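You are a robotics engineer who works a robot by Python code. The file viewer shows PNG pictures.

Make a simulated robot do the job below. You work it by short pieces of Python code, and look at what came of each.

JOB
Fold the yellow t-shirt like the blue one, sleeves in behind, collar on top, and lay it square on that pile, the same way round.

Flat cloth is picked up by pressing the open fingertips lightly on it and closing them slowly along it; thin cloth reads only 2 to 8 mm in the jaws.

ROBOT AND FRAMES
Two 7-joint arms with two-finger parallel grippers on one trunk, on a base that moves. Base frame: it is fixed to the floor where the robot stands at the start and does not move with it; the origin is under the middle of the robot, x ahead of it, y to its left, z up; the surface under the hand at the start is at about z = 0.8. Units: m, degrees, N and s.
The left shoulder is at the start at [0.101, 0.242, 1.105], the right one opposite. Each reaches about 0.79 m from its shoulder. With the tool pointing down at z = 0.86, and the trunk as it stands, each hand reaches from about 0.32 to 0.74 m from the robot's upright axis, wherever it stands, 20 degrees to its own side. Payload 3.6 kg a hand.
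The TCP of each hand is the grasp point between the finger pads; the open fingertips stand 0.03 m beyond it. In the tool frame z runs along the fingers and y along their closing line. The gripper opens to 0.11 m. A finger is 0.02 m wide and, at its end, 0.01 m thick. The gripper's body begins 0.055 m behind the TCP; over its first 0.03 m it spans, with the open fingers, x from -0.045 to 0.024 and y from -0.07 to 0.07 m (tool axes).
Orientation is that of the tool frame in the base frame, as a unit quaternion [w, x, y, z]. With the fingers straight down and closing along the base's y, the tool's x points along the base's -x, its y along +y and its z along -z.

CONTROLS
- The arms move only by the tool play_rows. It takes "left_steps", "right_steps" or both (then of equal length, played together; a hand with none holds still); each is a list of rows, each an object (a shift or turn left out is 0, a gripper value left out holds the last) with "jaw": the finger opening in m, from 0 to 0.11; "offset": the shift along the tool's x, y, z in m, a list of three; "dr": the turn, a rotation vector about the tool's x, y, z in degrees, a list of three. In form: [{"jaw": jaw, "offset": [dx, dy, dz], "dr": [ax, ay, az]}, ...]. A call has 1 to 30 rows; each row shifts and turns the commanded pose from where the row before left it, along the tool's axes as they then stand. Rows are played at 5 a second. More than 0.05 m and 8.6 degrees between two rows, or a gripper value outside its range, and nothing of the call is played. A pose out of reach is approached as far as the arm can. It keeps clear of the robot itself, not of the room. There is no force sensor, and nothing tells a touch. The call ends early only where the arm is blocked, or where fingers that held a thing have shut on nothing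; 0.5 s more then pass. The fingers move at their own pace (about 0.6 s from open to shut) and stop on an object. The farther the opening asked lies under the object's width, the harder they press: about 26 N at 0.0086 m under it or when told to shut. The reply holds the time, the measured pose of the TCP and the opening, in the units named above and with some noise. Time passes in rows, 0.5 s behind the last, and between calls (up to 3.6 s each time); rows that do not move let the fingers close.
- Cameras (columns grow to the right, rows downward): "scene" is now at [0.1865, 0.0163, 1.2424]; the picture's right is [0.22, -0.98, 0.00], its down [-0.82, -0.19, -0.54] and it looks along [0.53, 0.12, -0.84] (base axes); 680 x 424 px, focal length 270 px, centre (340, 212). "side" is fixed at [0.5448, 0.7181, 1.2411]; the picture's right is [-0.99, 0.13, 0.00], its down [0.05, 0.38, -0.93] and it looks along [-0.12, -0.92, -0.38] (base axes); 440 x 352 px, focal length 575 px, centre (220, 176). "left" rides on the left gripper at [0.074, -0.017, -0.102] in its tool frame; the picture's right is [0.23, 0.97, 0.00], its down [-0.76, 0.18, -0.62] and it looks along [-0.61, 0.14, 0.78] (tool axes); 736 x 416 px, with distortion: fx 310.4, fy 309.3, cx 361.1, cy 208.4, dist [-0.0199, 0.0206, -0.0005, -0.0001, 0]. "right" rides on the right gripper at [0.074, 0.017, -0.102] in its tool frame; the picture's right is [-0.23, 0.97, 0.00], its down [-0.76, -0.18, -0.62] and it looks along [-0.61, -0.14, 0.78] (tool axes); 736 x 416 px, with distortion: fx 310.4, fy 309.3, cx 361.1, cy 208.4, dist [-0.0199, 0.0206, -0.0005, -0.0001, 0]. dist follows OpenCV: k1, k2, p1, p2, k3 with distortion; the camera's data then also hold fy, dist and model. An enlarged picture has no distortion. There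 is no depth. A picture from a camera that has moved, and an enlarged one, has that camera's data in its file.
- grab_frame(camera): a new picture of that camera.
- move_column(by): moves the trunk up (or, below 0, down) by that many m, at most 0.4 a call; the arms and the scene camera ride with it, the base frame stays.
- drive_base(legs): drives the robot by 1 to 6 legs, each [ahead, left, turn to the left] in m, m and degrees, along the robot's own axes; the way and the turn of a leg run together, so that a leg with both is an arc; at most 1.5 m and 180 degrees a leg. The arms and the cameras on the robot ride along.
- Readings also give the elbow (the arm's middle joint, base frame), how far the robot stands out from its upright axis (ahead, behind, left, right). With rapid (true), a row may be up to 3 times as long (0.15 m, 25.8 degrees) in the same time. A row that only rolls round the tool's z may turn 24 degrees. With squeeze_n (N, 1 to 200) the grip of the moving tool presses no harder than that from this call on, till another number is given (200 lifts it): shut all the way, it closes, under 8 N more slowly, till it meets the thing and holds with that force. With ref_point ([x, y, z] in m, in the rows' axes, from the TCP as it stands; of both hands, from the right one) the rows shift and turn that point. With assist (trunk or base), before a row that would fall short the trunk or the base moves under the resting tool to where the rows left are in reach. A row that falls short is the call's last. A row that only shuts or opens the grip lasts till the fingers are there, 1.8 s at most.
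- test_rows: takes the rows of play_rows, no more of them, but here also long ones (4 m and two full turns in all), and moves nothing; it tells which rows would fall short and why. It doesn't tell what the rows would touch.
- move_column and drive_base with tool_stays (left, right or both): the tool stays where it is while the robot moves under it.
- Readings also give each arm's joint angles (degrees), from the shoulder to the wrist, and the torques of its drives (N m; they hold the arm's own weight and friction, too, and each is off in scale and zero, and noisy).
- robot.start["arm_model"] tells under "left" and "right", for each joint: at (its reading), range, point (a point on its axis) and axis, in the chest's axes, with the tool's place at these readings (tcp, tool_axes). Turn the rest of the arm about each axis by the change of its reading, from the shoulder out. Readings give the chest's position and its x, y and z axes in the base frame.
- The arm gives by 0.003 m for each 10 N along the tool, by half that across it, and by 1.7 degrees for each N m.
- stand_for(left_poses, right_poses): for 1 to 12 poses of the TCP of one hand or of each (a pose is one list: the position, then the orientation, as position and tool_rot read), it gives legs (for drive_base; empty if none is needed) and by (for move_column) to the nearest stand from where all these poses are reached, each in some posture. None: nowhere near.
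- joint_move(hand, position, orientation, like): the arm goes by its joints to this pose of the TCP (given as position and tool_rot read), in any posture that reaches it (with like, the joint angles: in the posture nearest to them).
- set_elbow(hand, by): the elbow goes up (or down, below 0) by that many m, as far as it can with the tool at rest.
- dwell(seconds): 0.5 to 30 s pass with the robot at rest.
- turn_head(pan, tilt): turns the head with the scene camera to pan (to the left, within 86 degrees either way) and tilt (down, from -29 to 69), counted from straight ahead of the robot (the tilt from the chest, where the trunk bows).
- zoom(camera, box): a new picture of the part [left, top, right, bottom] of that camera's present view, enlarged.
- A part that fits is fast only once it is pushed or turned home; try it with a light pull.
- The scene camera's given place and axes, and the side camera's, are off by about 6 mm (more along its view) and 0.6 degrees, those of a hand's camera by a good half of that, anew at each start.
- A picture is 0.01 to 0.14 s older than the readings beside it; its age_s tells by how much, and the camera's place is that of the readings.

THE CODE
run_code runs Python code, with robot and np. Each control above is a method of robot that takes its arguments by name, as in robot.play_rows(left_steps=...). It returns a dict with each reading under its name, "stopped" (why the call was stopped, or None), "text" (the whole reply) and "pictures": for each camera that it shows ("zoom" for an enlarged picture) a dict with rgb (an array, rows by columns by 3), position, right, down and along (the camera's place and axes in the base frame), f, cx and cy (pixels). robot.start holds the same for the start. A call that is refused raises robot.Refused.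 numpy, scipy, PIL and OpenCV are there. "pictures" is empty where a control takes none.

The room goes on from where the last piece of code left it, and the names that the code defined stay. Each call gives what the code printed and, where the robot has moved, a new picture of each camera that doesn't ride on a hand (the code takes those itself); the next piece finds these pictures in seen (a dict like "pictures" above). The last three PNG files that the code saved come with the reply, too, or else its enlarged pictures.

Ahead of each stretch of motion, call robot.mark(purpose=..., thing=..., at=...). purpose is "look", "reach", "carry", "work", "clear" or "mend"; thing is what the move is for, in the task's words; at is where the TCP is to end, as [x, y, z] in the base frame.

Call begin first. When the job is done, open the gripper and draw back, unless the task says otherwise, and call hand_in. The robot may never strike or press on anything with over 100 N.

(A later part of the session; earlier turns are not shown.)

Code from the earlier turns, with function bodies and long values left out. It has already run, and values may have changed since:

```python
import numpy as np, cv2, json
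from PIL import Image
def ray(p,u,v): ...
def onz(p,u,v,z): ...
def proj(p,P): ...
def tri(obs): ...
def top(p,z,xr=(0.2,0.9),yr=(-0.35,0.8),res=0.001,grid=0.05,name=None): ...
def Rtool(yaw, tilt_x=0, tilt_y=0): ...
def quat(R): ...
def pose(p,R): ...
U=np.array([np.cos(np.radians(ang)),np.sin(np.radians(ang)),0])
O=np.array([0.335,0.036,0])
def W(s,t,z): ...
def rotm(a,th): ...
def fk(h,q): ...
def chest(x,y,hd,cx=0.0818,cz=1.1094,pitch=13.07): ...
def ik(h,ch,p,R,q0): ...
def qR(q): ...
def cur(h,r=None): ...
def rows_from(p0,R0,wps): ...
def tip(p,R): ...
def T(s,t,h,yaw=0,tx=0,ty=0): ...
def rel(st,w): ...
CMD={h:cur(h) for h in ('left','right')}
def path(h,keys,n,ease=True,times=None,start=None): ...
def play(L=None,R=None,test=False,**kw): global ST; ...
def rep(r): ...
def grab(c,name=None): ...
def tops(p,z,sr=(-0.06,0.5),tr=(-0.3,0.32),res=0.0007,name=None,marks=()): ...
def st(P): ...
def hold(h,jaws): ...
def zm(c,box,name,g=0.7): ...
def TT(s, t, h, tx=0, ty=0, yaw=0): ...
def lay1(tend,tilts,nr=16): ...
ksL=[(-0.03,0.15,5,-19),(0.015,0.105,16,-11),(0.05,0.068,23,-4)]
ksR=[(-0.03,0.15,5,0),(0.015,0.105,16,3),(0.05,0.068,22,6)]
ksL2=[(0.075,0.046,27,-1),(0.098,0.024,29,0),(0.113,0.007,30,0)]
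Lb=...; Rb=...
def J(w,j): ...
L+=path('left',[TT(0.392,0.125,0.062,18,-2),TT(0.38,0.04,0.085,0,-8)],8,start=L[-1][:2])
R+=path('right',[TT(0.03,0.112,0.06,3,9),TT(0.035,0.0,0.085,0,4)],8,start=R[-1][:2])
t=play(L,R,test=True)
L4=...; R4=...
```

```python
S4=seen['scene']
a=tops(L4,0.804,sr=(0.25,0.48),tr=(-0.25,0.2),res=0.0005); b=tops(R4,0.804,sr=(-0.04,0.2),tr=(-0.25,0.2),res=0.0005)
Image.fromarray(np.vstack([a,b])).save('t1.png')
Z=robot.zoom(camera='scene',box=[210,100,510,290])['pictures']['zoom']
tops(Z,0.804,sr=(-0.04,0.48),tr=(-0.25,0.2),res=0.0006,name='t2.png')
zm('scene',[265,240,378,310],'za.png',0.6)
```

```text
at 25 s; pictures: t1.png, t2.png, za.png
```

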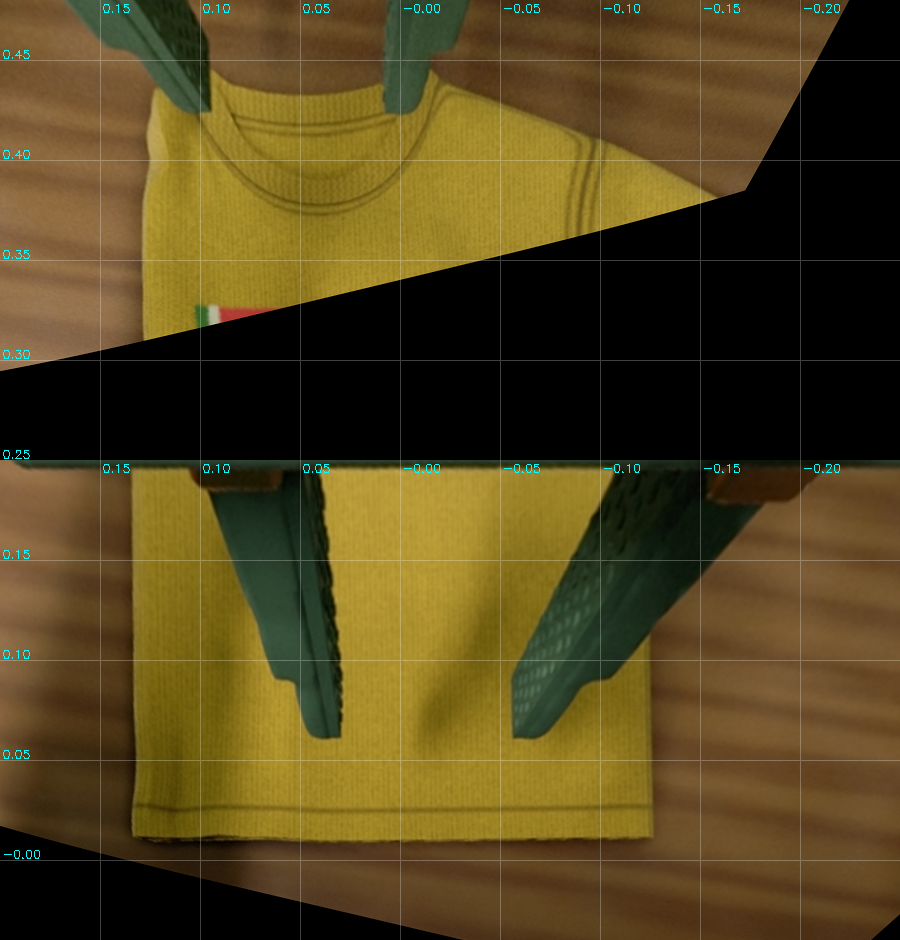

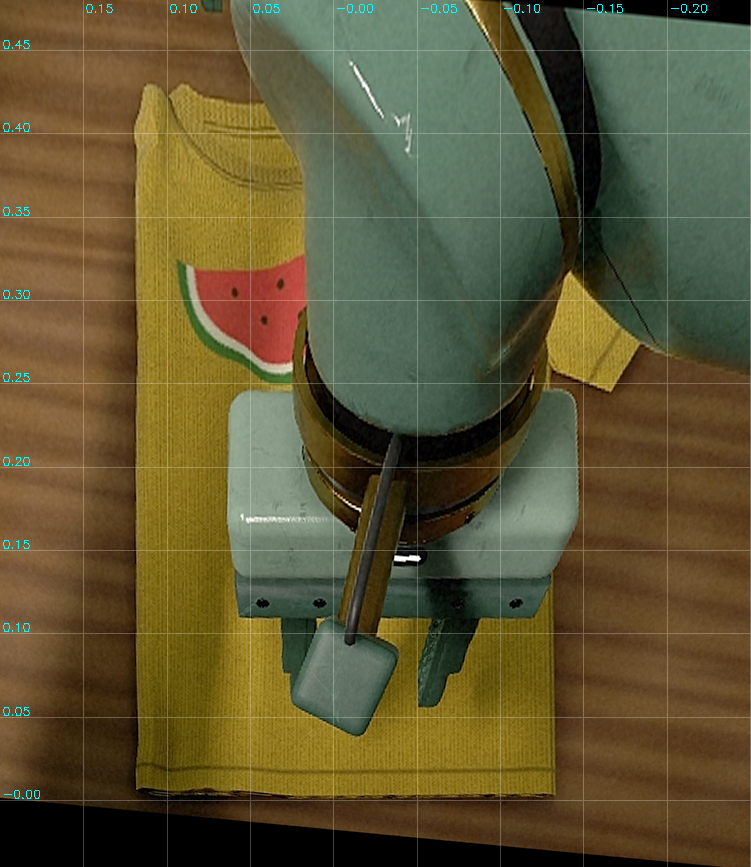

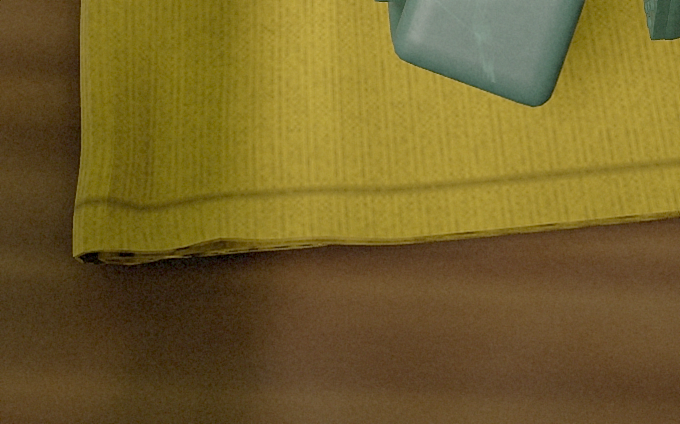

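```python
zm('scene',[262,110,375,181],'za.png',0.9); zm('side',[30,260,190,352],'zb.png',1.0); zm('left',[330,0,600,190],'zc.png',0.9)
```

```text
at 25 s; pictures: za.png, zb.png, zc.png
```

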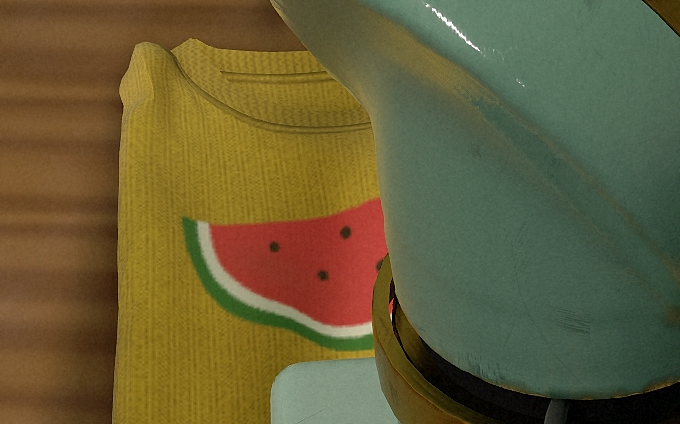

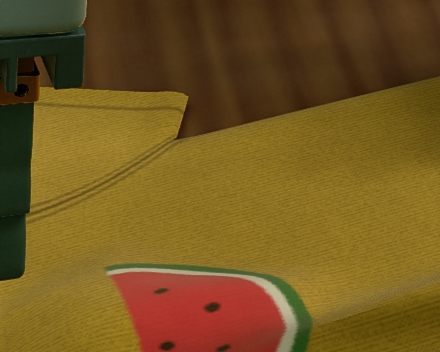

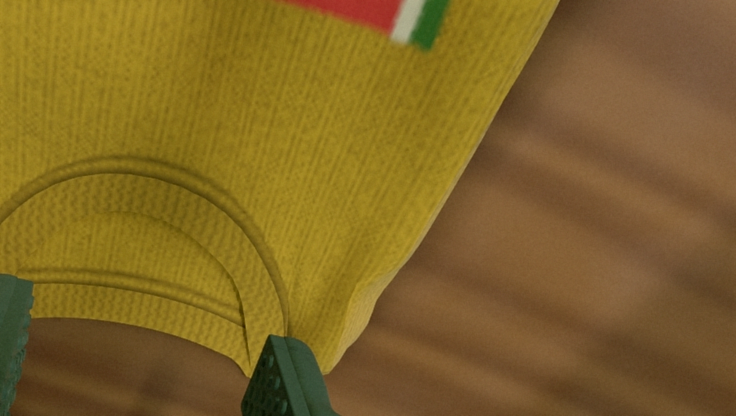

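```python
def fold2(tyL,tyR,tyLtop,tyRtop):
    ks=[(-0.05,0.04,0,0),(-0.05,0,0,0),(-0.0285,0,0,0),(-0.015,0.03,0,.3),(0.045,0.10,0,.7),(0.118,0.165,0,1),(0.098,0.15,-5,1),(0.053,0.105,-16,.7),(0.018,0.068,-23,.4),(-0.01,0.04,-28,.2),(-0.035,0.007,-30,0)]
    return [TT(0.393,t,h,tx,tyL+(tyLtop-tyL)*f) for t,h,tx,f in ks],[TT(0.035,t,h,tx,tyR+(tyRtop-tyR)*f) for t,h,tx,f in ks]
import re
for stn in [(0,0,-10),(0.02,0,-8),(0.03,0.03,-8),(0.04,0.05,-8),(0.02,0.05,-12),(0.02,0.1,-15),(0.0,0.1,-15),(0.0,0.15,-20),(0.05,0.0,0)]:
  for args in [(-5,0,-12,10)]:
    A,B=fold2(*args)
    r=robot.test_rows(left_steps=rows_from(*CMD['left'],[rel(stn,w) for w in A]),right_steps=rows_from(*CMD['right'],[rel(stn,w) for w in B]))
    print(stn,args,re.sub(r'degrees;[^)]*\)',')',r['text']))
```

```text
(0, 0, -10) (-5, 0, -12, 10) left hand would fall short: row 10, 11 (row 10: the arm is stretched; short by 0.007 m and 1.0 )
right hand would fall short: row 6 (row 6: joint 2 at its end (1 is at the shoulder); short by 0.046 m and 1.0 )
(0.02, 0, -8) (-5, 0, -12, 10) left hand would fall short: row 11 (row 11: the arm is stretched; short by 0.036 m and 2.0 )
right hand would fall short: row 6 (row 6: joint 2 at its end (1 is at the shoulder); short by 0.031 m and 1.0 )
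(0.03, 0.03, -8) (-5, 0, -12, 10) left hand would fall short: row 11 (row 11: the arm is stretched; short by 0.036 m and 2.0 )
(0.04, 0.05, -8) (-5, 0, -12, 10) left hand would fall short: row 11 (row 11: the arm is stretched; short by 0.032 m and 2.0 )
(0.02, 0.05, -12) (-5, 0, -12, 10) left hand would fall short: row 11 (row 11: the arm is stretched; short by 0.032 m and 2.0 )
(0.02, 0.1, -15) (-5, 0, -12, 10) left hand would fall short: row 11 (row 11: the arm is stretched; short by 0.043 m and 2.0 )
(0.0, 0.1, -15) (-5, 0, -12, 10) left hand would fall short: row 10, 11 (row 10: the arm is stretched; short by 0.021 m and 3.0 )
(0.0, 0.15, -20) (-5, 0, -12, 10) left hand would fall short: row 10, 11 (row 10: the arm is stretched; short by 0.02 m and 2.0 )
(0.05, 0.0, 0) (-5, 0, -12, 10) left hand would fall short: row 10, 11 (row 10: the arm is stretched; short by 0.004 m and 0.0 )
at 25 s; pictures: scene, side
```

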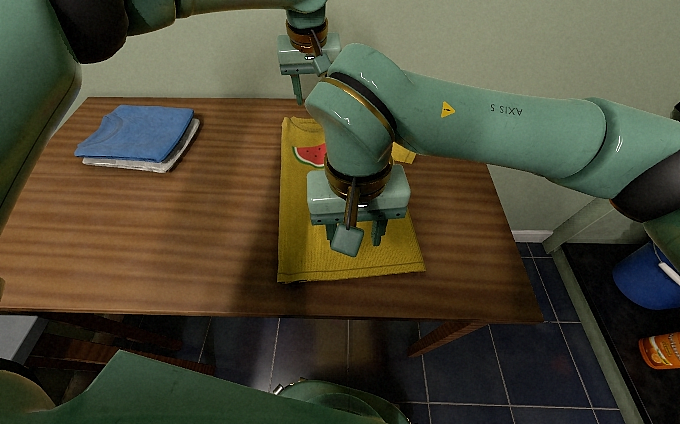

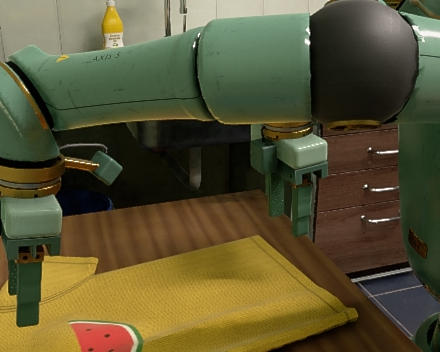

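```python
def fold2(tyL,tyR,tyLtop,tyRtop,tyLend):
    ks=[(-0.05,0.04,0,0,0),(-0.05,0,0,0,0),(-0.0285,0,0,0,0),(-0.015,0.03,0,.3,0),(0.045,0.10,0,.7,0),(0.118,0.165,0,1,0),(0.098,0.15,-5,1,0),(0.053,0.105,-16,1,.3),(0.018,0.068,-23,1,.6),(-0.01,0.04,-27,1,.9),(-0.035,0.007,-28,1,1)]
    return [TT(0.393,t,h,tx,tyL+(tyLtop-tyL)*f+g*(tyLend-tyLtop)) for t,h,tx,f,g in ks],[TT(0.035,t,h,tx,tyR+(tyRtop-tyR)*f*(1-g)) for t,h,tx,f,g in ks]
stn=(0.045,0.045,-8)
for args in [(0,0,-8,10,-16),(-3,0,-8,10,-18)]:
    A,B=fold2(*args)
    r=robot.test_rows(left_steps=rows_from(*CMD['left'],[rel(stn,w) for w in A]),right_steps=rows_from(*CMD['right'],[rel(stn,w) for w in B])); print(args,r['text'])
if 'every row' in r['text']:
    robot.mark(purpose='reach',thing='yellow t-shirt, right fold line at shoulder and hem',at=list(TT(0.393,-0.05,0.03)[0]))
    r=robot.drive_base(legs=[[0.042,0.048,-8]]); ST=r; print(r['text'])
    def sync(r):
        for h in CMD:
            p,Rm=cur(h,r); CMD[h]=(p-np.array([0,0,0.0013]),Rm)
    sync(r)
    L=path('left',[TT(0.393,-0.05,0.03,0,-2)],5); R=path('right',[TT(0.035,-0.049,0.03)],5)
    t=play(L,R,test=True)
    if 'every row' in t and r['stopped'] is None:
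        play(L,R); L5=grab('left'); R5=grab('right')
        a=tops(L5,0.804,sr=(0.28,0.48),tr=(-0.25,0.2),res=0.0005,marks=[(0.393,-0.025),(0.393,-0.075)]); b=tops(R5,0.804,sr=(-0.04,0.16),tr=(-0.25,0.2),res=0.0005,marks=[(0.035,-0.024),(0.035,-0.074)])
        Image.fromarray(np.vstack([a,b])).save('t1.png')
```

```text
(0, 0, -8, 10, -16) every row is in reach
(-3, 0, -8, 10, -18) every row is in reach
time_s: 26.5
left_position: [0.7445, 0.1388, 0.9165]
left_tool_rot: [0.07, -0.09, 0.993, 0.006]
left_gripper_width: 0.05
left_joint angles: [114.5, 18.4, -116.4, 56.2, 130.8, -86.7, 78.2]
left_joint torques: [19.61, 0.37, 3.93, -3.2, -0.17, 0.23, -0.15]
left_elbow: [0.486, 0.3001, 1.1541]
right_position: [0.4161, 0.0386, 0.9163]
right_tool_rot: [-0.034, -0.089, 0.995, -0.004]
right_gripper_width: 0.0503
right_joint angles: [93.6, 3.6, -81.6, 106.6, -136.9, 125.3, -139.9]
right_joint torques: [11.75, -0.64, 6.42, 2.29, -0.15, -0.06, 0.06]
right_elbow: [0.418, -0.2441, 1.059]
trunk travel left (down, up): [-0.223, 0.54]
robot x, y, heading: [0.045, 0.0424, -7.7]
stands out: [0.72, 0.32, 0.39, 0.3]
chest position: [0.1244, 0.0325, 1.1104]
chest axes: [[0.9649, -0.1363, -0.2247], [0.1399, 0.9902, 0.0002], [0.2224, -0.0317, 0.9744]]
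head pan, tilt: [12.8, 57.2]
left_steps max step 0.018 2.7
right_steps max step 0.020 2.4
every row is in reach
t 28.0 stopped None
left [0.7233 0.1116 0.8607] err mm [ 0.1 -0.1  0.7] deg [0.  0.  0.1] jaw 0.05 
   q [108.3, 14.0, -116.7, 52.0, 133.7, -86.4, 85.9] tq [19.76, -0.11, 3.61, -3.65, -0.11, 0.18, -0.12]
right [3.843e-01 3.000e-04 8.610e-01] err mm [ 0.7 -0.2  1. ] deg [-0.   0.2 -0.1] jaw 0.0503 
   q [89.7, 12.0, -89.6, 120.3, -140.9, 116.0, -137.2] tq [11.17, -0.73, 6.23, 2.48, -0.07, 0.03, 0.02]
chest [0.1247, 0.0326, 1.1107] [0.045, 0.0424, -7.7]
at 28 s; pictures: scene, side, t1.png
```

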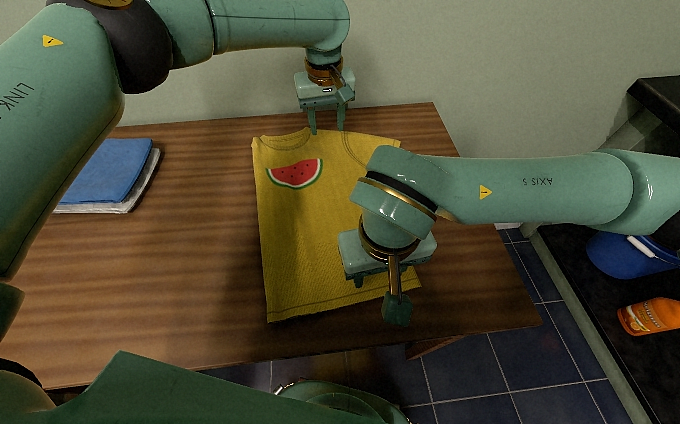

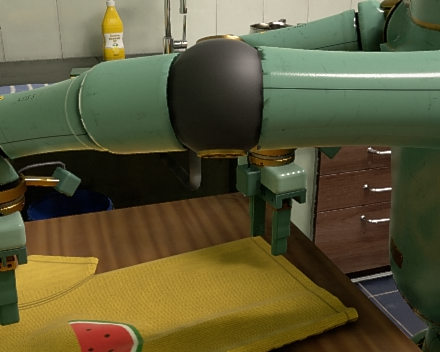

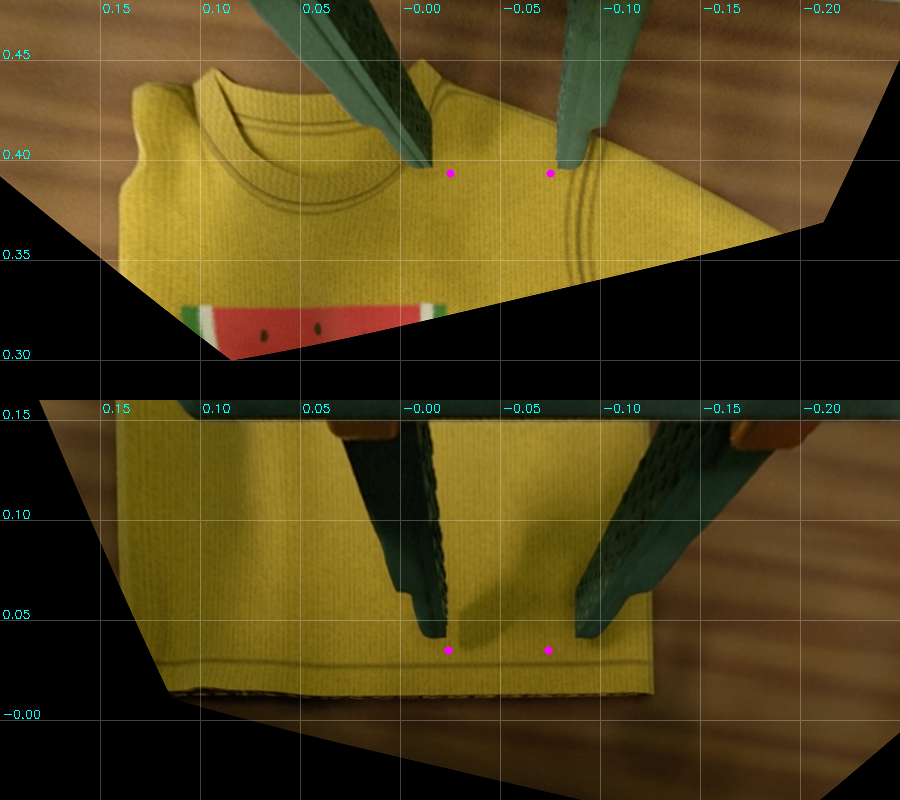

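```python
L=path('left',[TT(0.394,-0.05,-0.002)],5); R=path('right',[TT(0.037,-0.049,0.0)],5)
t=play(L,R,test=True)
if 'every row' in t: r=play(L,R)
```

```text
left_steps max step 0.009 0.5
right_steps max step 0.008 0.0
every row is in reach
t 29.8 stopped None
left [0.7248 0.1125 0.8311] err mm [0.  0.3 3.1] deg [ 0.1 -0.3  0.1] jaw 0.05 
   q [103.8, 12.1, -115.5, 46.0, 133.5, -86.1, 82.5] tq [17.67, 0.05, 3.0, -1.96, 0.0, 0.35, -0.14]
right [0.3857 0.0017 0.8335] err mm [0.2 0.6 3.5] deg [ 0.3 -0.2 -0.2] jaw 0.05 
   q [87.1, 12.2, -92.6, 118.8, -143.4, 112.4, -136.4] tq [9.75, -0.06, 3.84, 2.55, -0.19, -0.07, 0.02]
chest [0.1239, 0.0328, 1.1108] [0.045, 0.0424, -7.7]
at 30 s; pictures: scene, side
```

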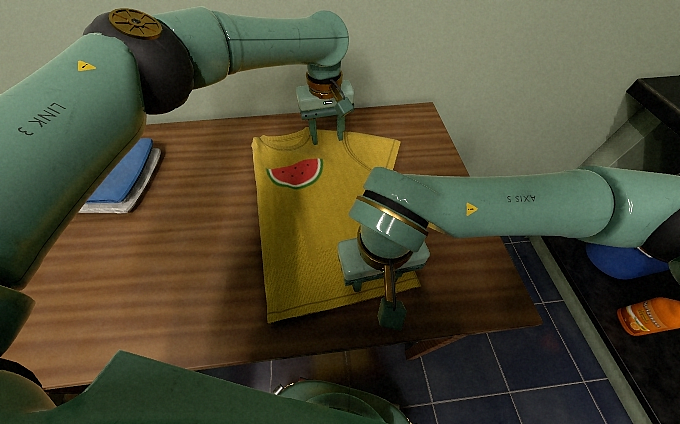

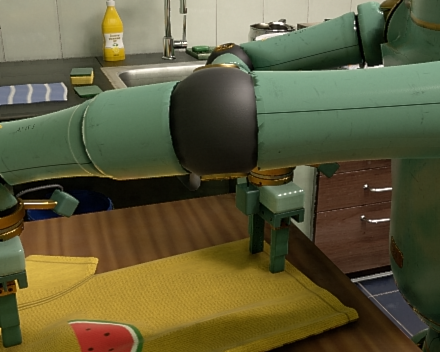

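```python
js=[0.046,0.042,0.038,0.034,0.030,0.026,0.022,0.018,0.014,0.008,0.0]
sh=[min((0.05-j)/2,0.021) for j in js]
L=[J(TT(0.394,-0.05+d,-0.002),j) for j,d in zip(js,sh)]; R=[J(TT(0.037,-0.049+d,0.0002),j) for j,d in zip(js,sh)]
robot.mark(purpose='work',thing='yellow t-shirt, pinch the right fold line',at=list(L[-1][0]))
r=play(L,R)
zm('right',[250,70,450,220],'za.png',0.55); zm('left',[200,20,540,260],'zc.png')
```

```text
t 37.2 stopped None
left [0.7185 0.1309 0.8314] err mm [ 0.3 -1.3  3.4] deg [-0.3 -0.1  0. ] jaw 0.0078 
   q [104.8, 16.7, -115.6, 52.2, 132.2, -84.8, 83.0] tq [17.05, 0.8, 2.82, -2.65, -0.17, -0.16, -0.16]
right [0.3795 0.0207 0.8336] err mm [ 0.6 -0.3  3.4] deg [ 0.  -0.2 -0.4] jaw 0.0081 
   q [87.1, 8.3, -93.0, 117.1, -143.6, 113.0, -134.3] tq [8.92, -1.09, 4.25, 2.76, 0.02, -0.31, 0.05]
chest [0.1243, 0.0324, 1.1107] [0.045, 0.0424, -7.7]
at 39 s; pictures: scene, side, za.png, zc.png
```

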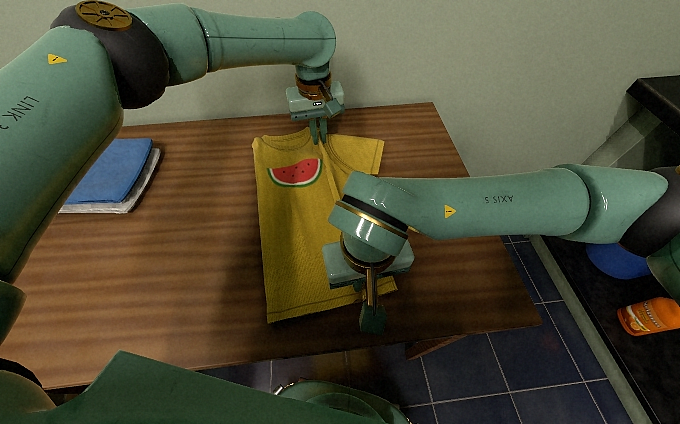

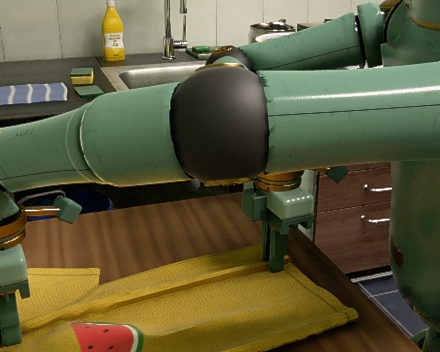

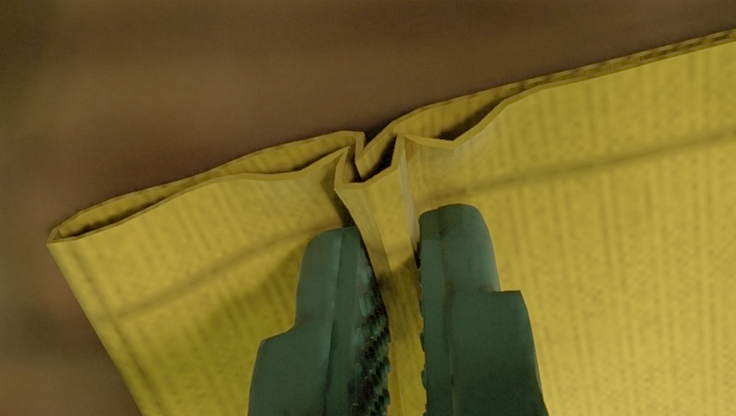

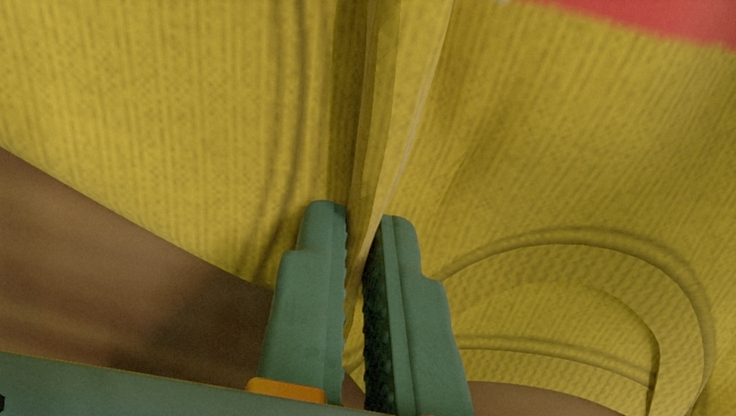

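```python
L=path('left',[TT(0.395,-0.017,0.03,0,-2),TT(0.396,0.04,0.10,0,-6),TT(0.397,0.116,0.168,0,-8)],13)
R=path('right',[TT(0.037,-0.016,0.031,0,3),TT(0.037,0.041,0.101,0,7),TT(0.037,0.117,0.169,0,10)],13)
t=play(L,R,test=True)
if 'every row' in t:
    robot.mark(purpose='work',thing='yellow t-shirt, lift the right fold line so the sleeve hangs',at=list(L[-1][0]))
    r=play(L,R); L6=grab('left','left.png'); R6=grab('right','right.png'); zm('scene',[220,60,440,330],'za.png',0.7)
```

```text
left_steps max step 0.024 1.1
right_steps max step 0.024 1.3
every row is in reach
t 42.3 stopped None
left [0.6727 0.2699 0.9991] err mm [-0.2 -0.   1.3] deg [-0.1  0.2 -0.3] jaw 0.0041 
   q [134.0, 44.1, -122.6, 86.6, 133.5, -93.4, 89.8] tq [15.19, -3.03, 4.89, -4.24, -0.18, 0.13, -0.17]
right [0.3369 0.1608 0.9994] err mm [0.2 1.  0.7] deg [-0.   0.2  0.1] jaw 0.0033 
   q [104.3, -21.8, -76.1, 89.7, -126.1, 131.0, -139.9] tq [9.5, 0.24, 6.25, 1.23, 0.2, 0.11, -0.02]
chest [0.125, 0.0325, 1.1102] [0.045, 0.0424, -7.7]
at 43 s; pictures: scene, side, left.png, right.png, za.png
```

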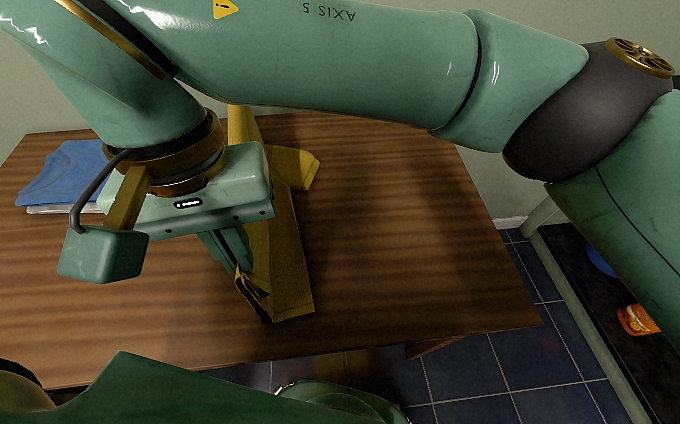

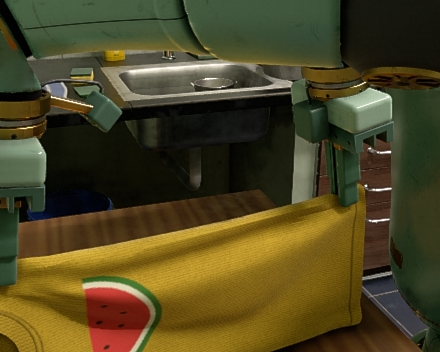

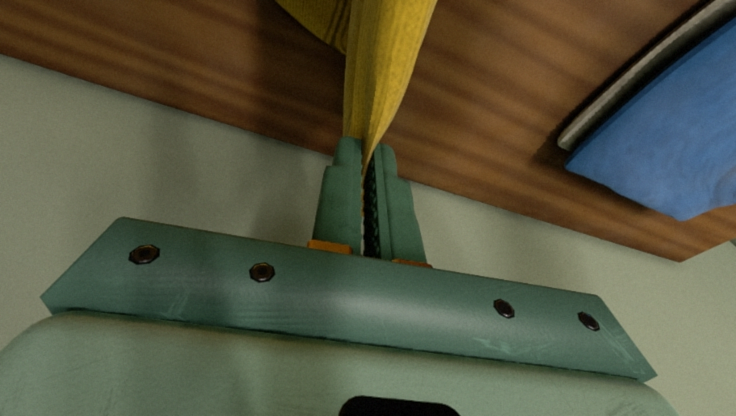

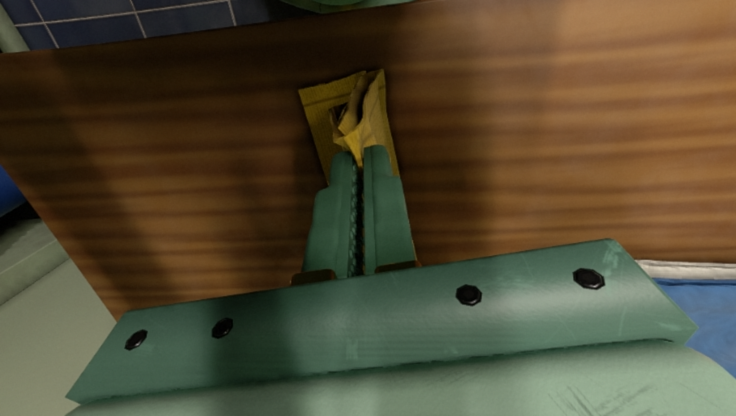

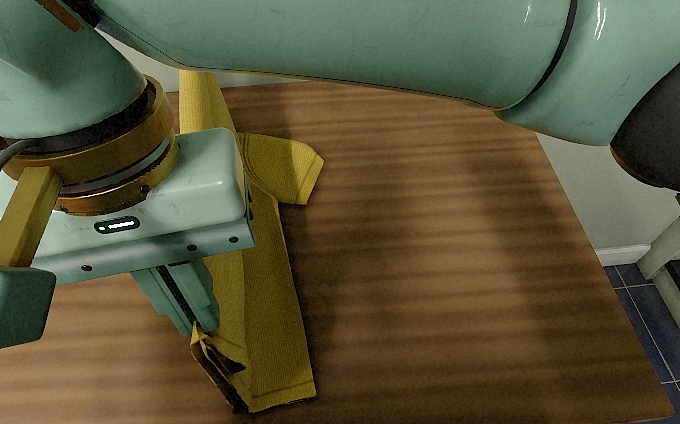

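```python
Z=zm('scene',[240,125,340,200],'za.png',0.7); zm('left',[250,0,450,120],'zb.png',0.6); 
Z2=robot.zoom(camera='scene',box=[180,110,400,330])['pictures']['zoom']; tops(Z2,0.804,sr=(-0.04,0.48),tr=(-0.15,0.2),res=0.0006,name='t2.png')
S6=seen['scene']
```

```text
at 43 s; pictures: za.png, zb.png, t2.png
```

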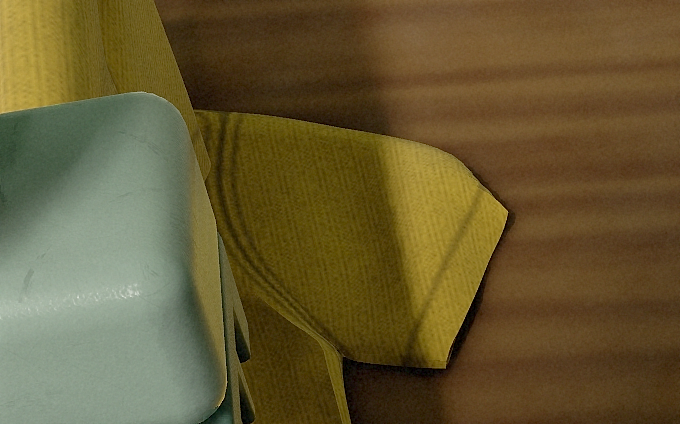

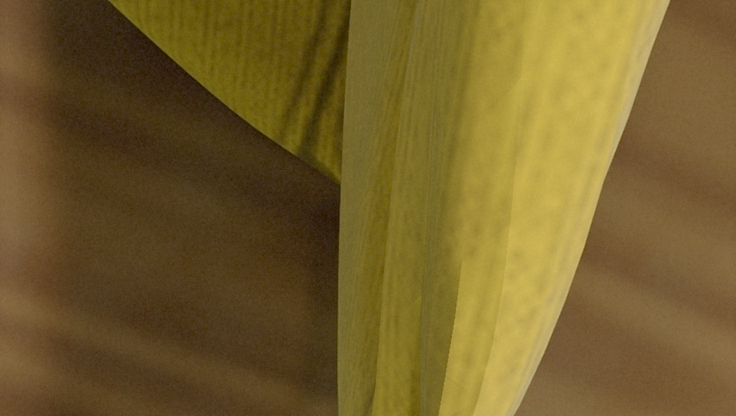

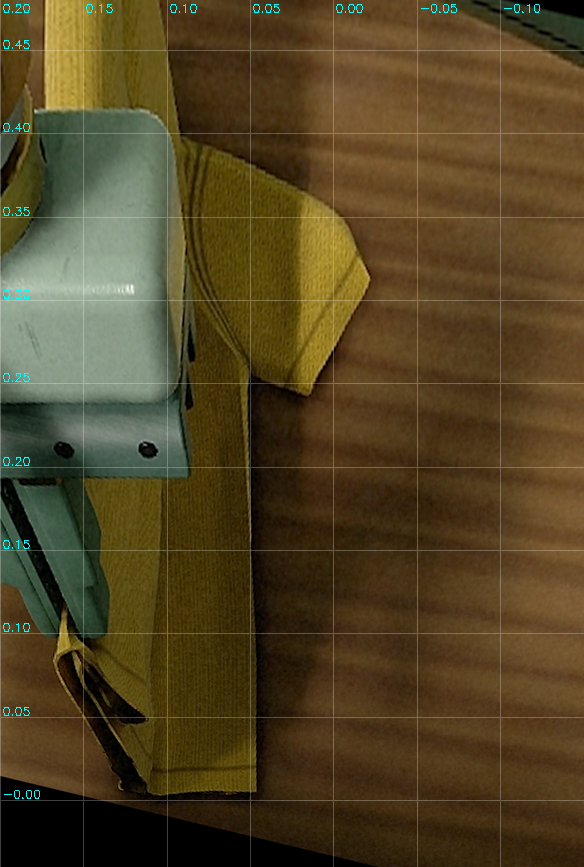

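```python
ks=[(0.108,0.170,-16,-8,8),(0.085,0.157,-26,-9,6),(0.045,0.112,-27,-11,4),(0.012,0.070,-27,-13,2)]
tm=[0.22,0.42,0.72,1]
L=path('left',[TT(0.397,t,h,tx,a) for t,h,tx,a,b in ks],13,times=tm); R=path('right',[TT(0.037,t+0.001,h+0.001,tx,b) for t,h,tx,a,b in ks],13,times=tm)
ks2=[(-0.008,0.047,-28,-15,1),(-0.025,0.025,-28,-16,0),(-0.036,0.008,-28,-16,0)]
Lb=path('left',[TT(0.397,t,h,tx,a) for t,h,tx,a,b in ks2],7,start=L[-1][:2]); Rb=path('right',[TT(0.037,t+0.001,h+0.001,tx,b) for t,h,tx,a,b in ks2],7,start=R[-1][:2])
t=play(L+Lb,R+Rb,test=True)
if 'every row' in t:
    robot.mark(purpose='work',thing='yellow t-shirt, lay the right side and sleeve under',at=list(Lb[-1][0]))
    r=play(L,R); L7=grab('left','left.png'); zm('right',[230,30,510,230],'za.png',0.55); zm('scene',[230,110,450,330],'zb.png',0.6)
```

```text
left_steps max step 0.022 5.6
right_steps max step 0.022 5.6
every row is in reach
t 46.4 stopped None
left [0.707  0.1621 0.8991] err mm [-0.2 -0.1  1.7] deg [ 0.1 -0.2 -0.3] jaw 0.0041 
   q [112.3, 9.7, -121.0, 55.4, 130.3, -113.1, 108.6] tq [19.52, 0.78, 3.25, -3.92, -0.42, -0.34, -0.13]
right [0.3695 0.0516 0.8999] err mm [0.  0.1 1.1] deg [ 0.1 -0.  -0.2] jaw 0.0033 
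   q [73.3, 14.0, -70.2, 121.5, -134.6, 107.4, -139.9] tq [11.0, -1.82, 5.42, 3.45, 0.19, -0.11, 0.07]
chest [0.1251, 0.0325, 1.1103] [0.045, 0.0424, -7.7]
at 46 s; pictures: scene, side, left.png, za.png, zb.png
```

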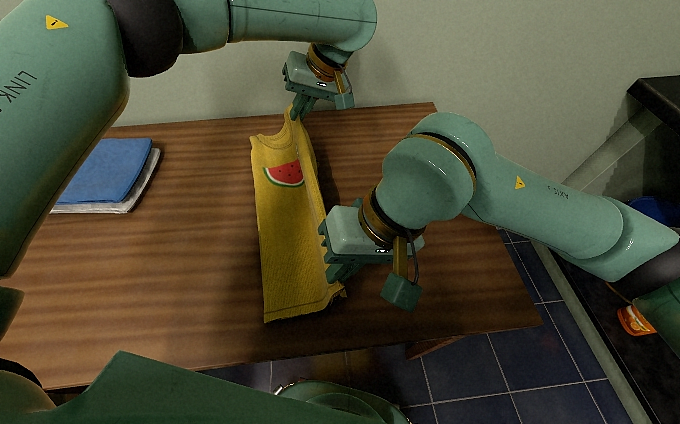

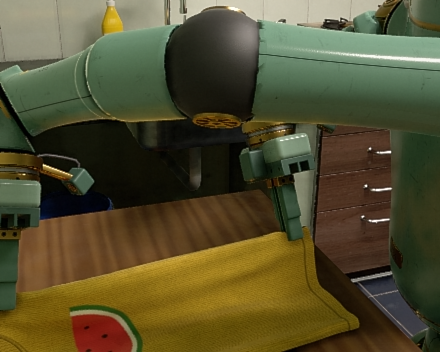

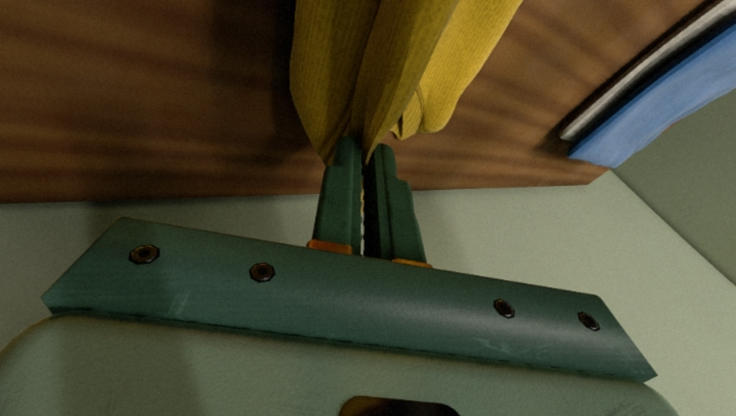

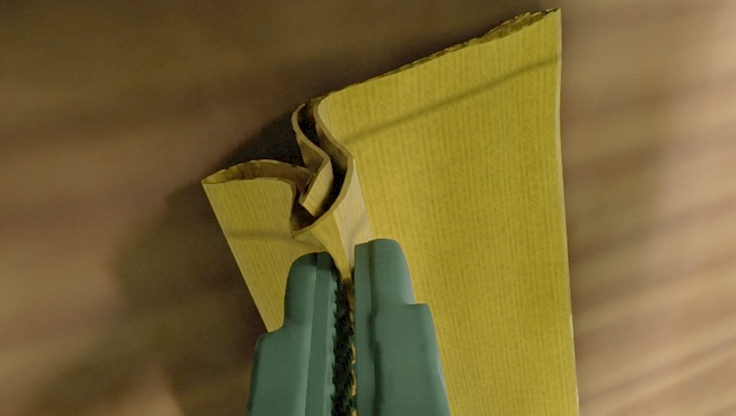

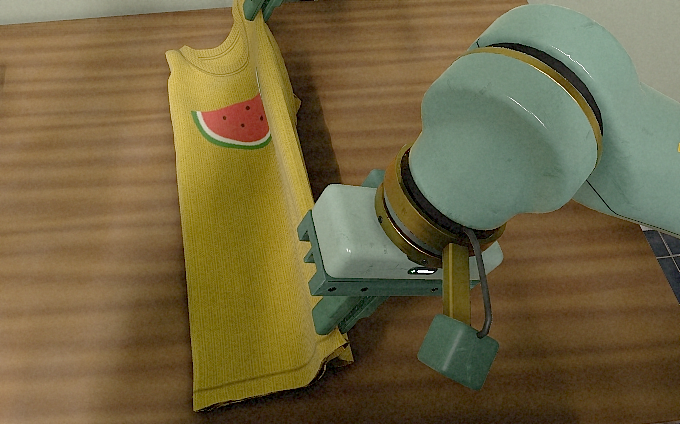

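```python
Zr=zm('right',[230,30,510,230],'za.png',0.55); Zs=zm('scene',[285,255,385,325],'zb.png',0.5); Zt=zm('scene',[240,95,353,200],'zc.png',0.7)
```

```text
at 46 s; pictures: za.png, zb.png, zc.png
```

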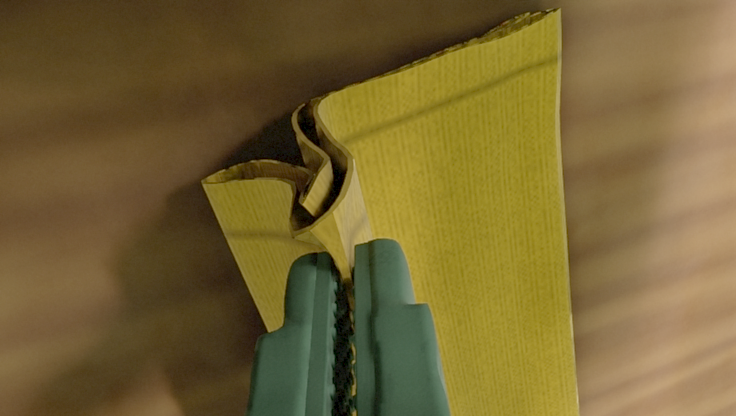

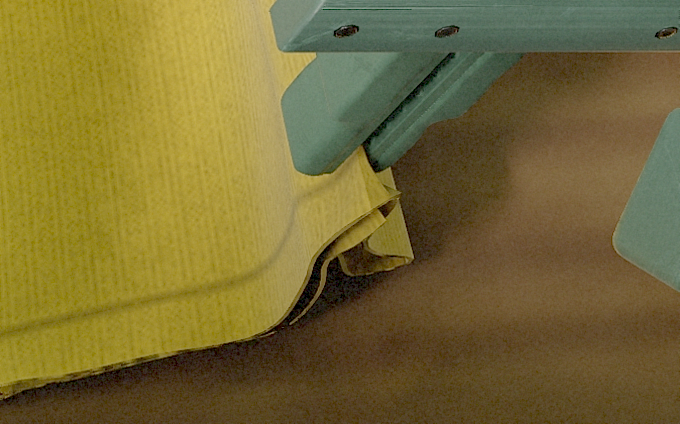

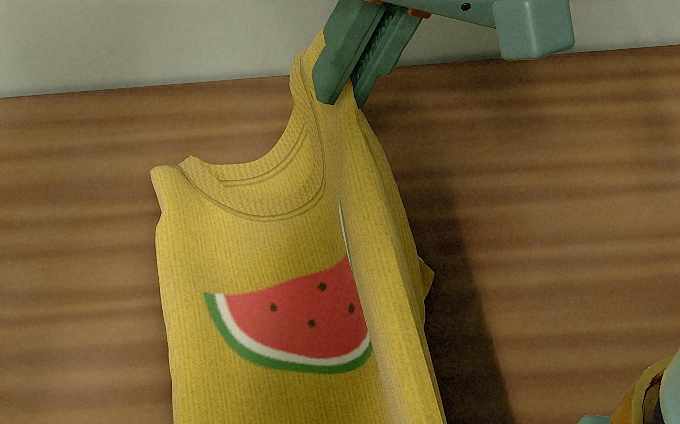

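```python
X,e=tri([(Zr,203,181),(Zs,413,262)]); print('flap corner',st(X),e)
X,e=tri([(Zr,295,236),(Zs,400,192)]); print('apex',st(X),e)
X,e=tri([(Zr,297,110),(Zs,275,333)]); print('foot',st(X),e)
def ons(p,u,v,s):
    o,d=ray(p,u,v); return st(o+d*((s-(o-O)@U)/(d@U)))
for s in (0.008,0.012,0.016):
    print(s,[ons(Zr,*uv,s) for uv in [(203,181),(295,236),(297,110),(560,10)]])
    print(s,[ons(Zs,*uv,s) for uv in [(413,262),(400,192),(275,333),(345,272),(368,245)]])
```

```text
flap corner [ 0.0057 -0.0043  0.851 ] [0.0046, 0.0046]
apex [ 0.0057 -0.0012  0.9031] [0.0035, 0.0035]
foot [0.005  0.0313 0.8226] [0.0054, 0.0054]
0.008 [array([ 0.008 , -0.0061,  0.8593]), array([ 0.008 , -0.0029,  0.906 ]), array([0.008 , 0.0281, 0.833 ]), array([0.008 , 0.1109, 0.8379])]
0.008 [array([ 0.008 , -0.006 ,  0.8235]), array([ 0.008 , -0.0016,  0.8842]), array([0.008 , 0.0316, 0.786 ]), array([0.008 , 0.0116, 0.8297]), array([0.008 , 0.0057, 0.8486])]
0.012 [array([ 0.012 , -0.004 ,  0.8456]), array([ 1.200e-02, -4.000e-04,  8.969e-01]), array([0.012 , 0.0335, 0.8168]), array([0.012 , 0.1244, 0.8221])]
0.012 [array([ 0.012 , -0.0074,  0.8079]), array([ 0.012 , -0.0029,  0.8708]), array([0.012 , 0.0316, 0.7689]), array([0.012 , 0.0109, 0.8143]), array([0.012 , 0.0048, 0.8339])]
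0.016 [array([ 0.016 , -0.0018,  0.832 ]), array([0.016 , 0.0021, 0.8877]), array([0.016 , 0.039 , 0.8006]), array([0.016 , 0.1378, 0.8064])]
0.016 [array([ 0.016 , -0.0087,  0.7923]), array([ 0.016 , -0.0041,  0.8574]), array([0.016 , 0.0316, 0.7519]), array([0.016 , 0.0102, 0.7989]), array([0.016 , 0.0038, 0.8192])]
at 46 s; pictures: none, as the robot has not moved
```

```python
L=path('left',[TT(0.397,0.012,0.046,-30,-14)],4); R=path('right',[TT(0.037,0.017,0.042,-34,1)],4)
t=play(L,R,test=True)
if 'every row' in t:
    r=play(L,R); Zr=zm('right',[230,30,510,230],'za.png',0.55); Zs=zm('scene',[275,255,385,335],'zb.png',0.5); Zt=zm('scene',[240,95,380,260],'zc.png',0.7)
```

```text
left_steps max step 0.008 1.0
right_steps max step 0.010 2.2
every row is in reach
t 47.7 stopped None
left [0.7077 0.1612 0.8738] err mm [ 0.4 -0.   1. ] deg [-0.   0.   0.1] jaw 0.0041 
   q [108.5, 6.7, -122.5, 50.6, 129.0, -113.4, 108.9] tq [20.1, 0.68, 2.94, -3.84, -0.4, -0.45, -0.14]
right [0.3693 0.053  0.8693] err mm [ 0.7 -0.2  0.7] deg [-0.1  0.   0.1] jaw 0.0033 
   q [64.4, 17.4, -68.7, 121.3, -135.4, 100.0, -144.0] tq [9.51, -0.97, 5.0, 4.9, 0.28, -0.33, 0.01]
chest [0.1249, 0.0326, 1.1109] [0.045, 0.0424, -7.7]
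at 48 s; pictures: scene, side, za.png, zb.png, zc.png
```

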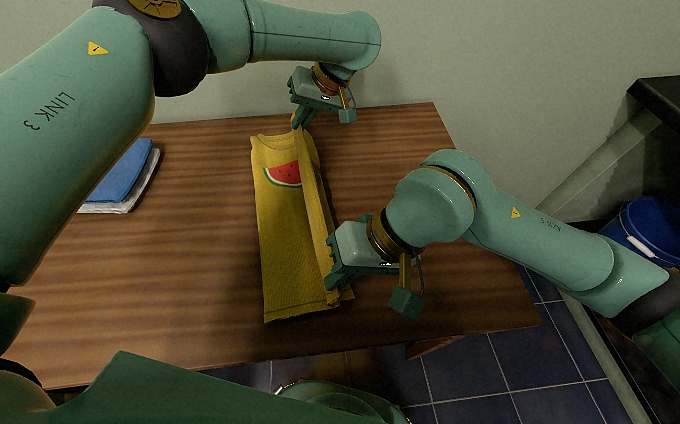

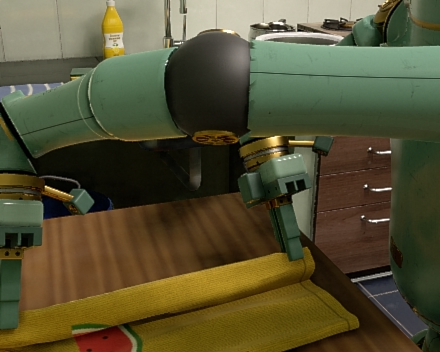

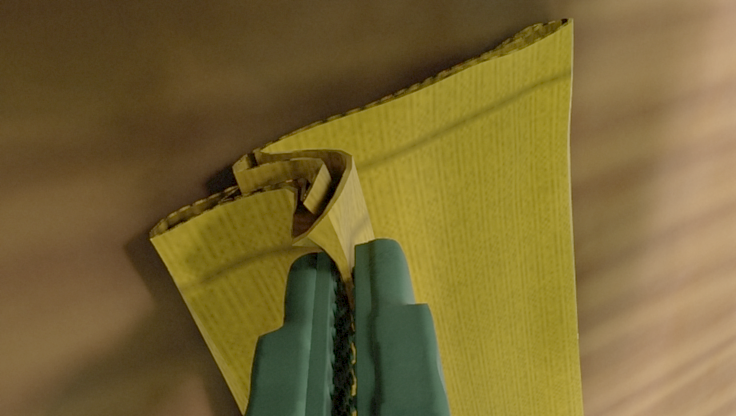

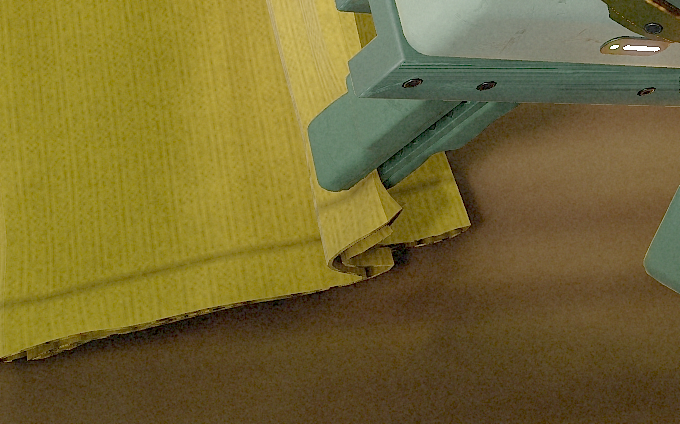

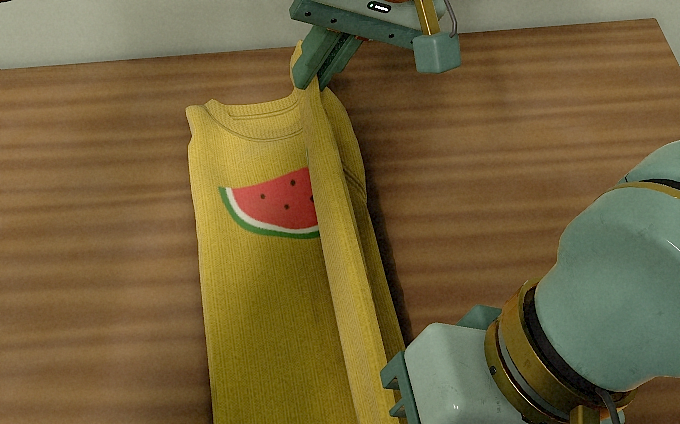

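```python
L=path('left',[TT(0.397,0.008,0.066,-32,-15),TT(0.397,-0.008,0.078,-34,-17)],6); R=path('right',[TT(0.037,0.011,0.064,-37,1),TT(0.037,-0.007,0.076,-40,0)],6)
ks2=[(-0.03,0.052,-19),(-0.055,0.027,-22),(-0.07,0.008,-24)]
Lb=path('left',[TT(0.397,t,h,-34,a) for t,h,a in ks2],7,start=L[-1][:2]); Rb=path('right',[TT(0.037,t+0.001,h+0.001,-40,0) for t,h,a in ks2],7,start=R[-1][:2])
play(L+Lb,R+Rb,test=True)
t=play(L,R,test=True)
if 'every row' in t:
    robot.mark(purpose='mend',thing='yellow t-shirt, let the right side hang free again',at=list(L[-1][0]))
    r=play(L,R); Zr=zm('right',[230,30,510,230],'za.png',0.55); Zs=zm('scene',[275,255,385,335],'zb.png',0.5); Zt=zm('scene',[240,95,380,260],'zc.png',0.7)
```

```text
left_steps max step 0.018 1.6
right_steps max step 0.018 1.4
left hand would fall short: row 10, 11, 12, 13 (row 10: the arm is stretched; short by 0.004 m and 0.0 degrees; the last pose is in reach with the trunk moved by -0.15 m; with assist the robot looks for a place from which the rows are in reach)
left_steps max step 0.008 1.2
right_steps max step 0.009 1.4
every row is in reach
t 49.5 stopped None
left [0.7132 0.1414 0.9051] err mm [-0.1  0.5  1.2] deg [-0.2 -0.  -0.2] jaw 0.0041 
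   q [108.8, 0.9, -120.7, 43.0, 131.2, -122.6, 112.3] tq [20.38, 1.03, 2.64, -4.14, -0.45, -0.48, -0.18]
right [0.3766 0.0282 0.9025] err mm [ 0.2 -0.6  1.2] deg [ 0.   0.1 -0.1] jaw 0.0033 
   q [63.6, 22.5, -61.3, 124.3, -127.4, 98.5, -147.1] tq [10.65, -0.85, 4.56, 4.25, 0.28, -0.19, 0.06]
chest [0.1253, 0.0326, 1.1101] [0.045, 0.0424, -7.7]
at 50 s; pictures: scene, side, za.png, zb.png, zc.png
```

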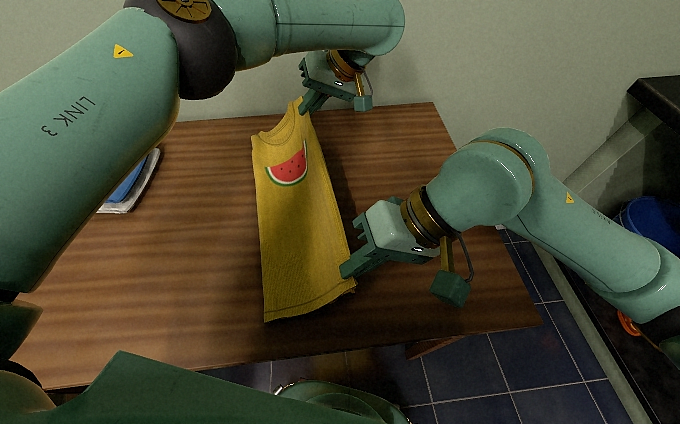

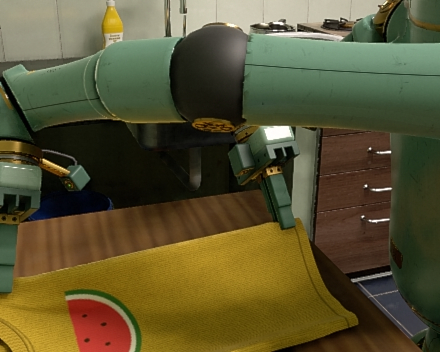

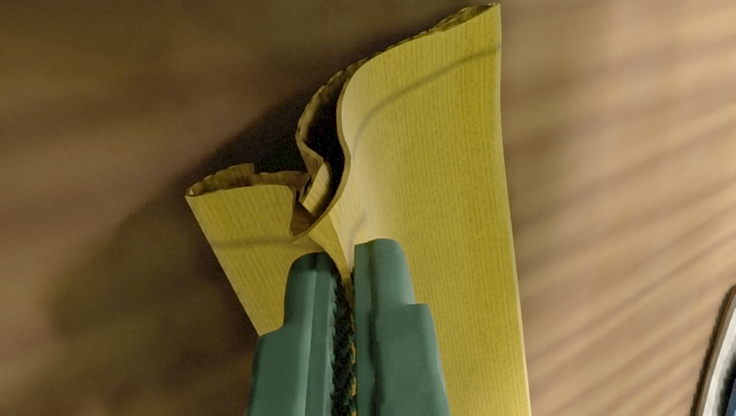

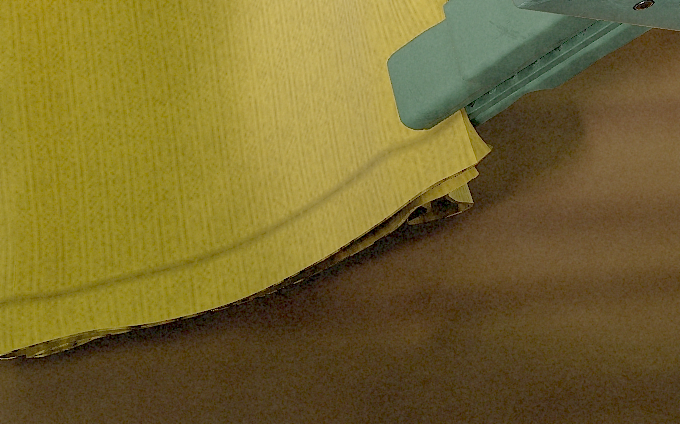

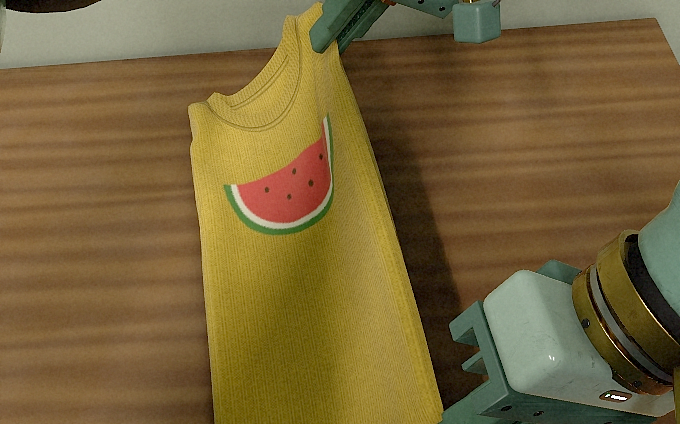

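```python
for s in (0.012,0.015):
    print(s,[ons(Zr,*uv,s) for uv in [(186,193),(250,165),(305,175),(293,240),(498,4)]])
    print(s,[ons(Zs,*uv,s) for uv in [(473,205),(418,222),(491,150)]])
for sL,txe,tye in [(0.397,-28,-24),(0.397,-25,-22),(0.397,-22,-20)]:
    ks2=[(-0.028,0.054,0.4),(-0.05,0.03,0.8),(-0.066,0.009,1)]
    Lb=path('left',[TT(sL,t,h,-34+(txe+34)*f,-17+(tye+17)*f) for t,h,f in ks2],7); Rb=path('right',[TT(0.037,t+0.001,h+0.001,-40,0) for t,h,a in ks2],7)
    play(Lb,Rb,test=True)
```

```text
0.012 [array([ 0.012 , -0.0229,  0.8524]), array([ 0.012 , -0.0064,  0.855 ]), array([ 0.012 , -0.0047,  0.8752]), array([ 0.012 , -0.0243,  0.8977]), array([0.012 , 0.1172, 0.8263])]
0.012 [array([ 0.012 , -0.0202,  0.823 ]), array([ 0.012 , -0.0037,  0.8192]), array([ 0.012 , -0.0228,  0.8715])]
0.015 [array([ 0.015 , -0.0197,  0.8439]), array([ 0.015 , -0.0023,  0.8468]), array([ 1.500e-02, -5.000e-04,  8.682e-01]), array([ 0.015 , -0.0213,  0.892 ]), array([0.015 , 0.1288, 0.8162])]
0.015 [array([ 0.015 , -0.0216,  0.8117]), array([ 0.015 , -0.0046,  0.8078]), array([ 0.015 , -0.0242,  0.8615])]
left_steps max step 0.017 2.0
right_steps max step 0.017 0.0
every row is in reach
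left_steps max step 0.017 2.2
right_steps max step 0.017 0.0
every row is in reach
left_steps max step 0.017 2.7
right_steps max step 0.017 0.0
every row is in reach
at 50 s; pictures: scene, side
```

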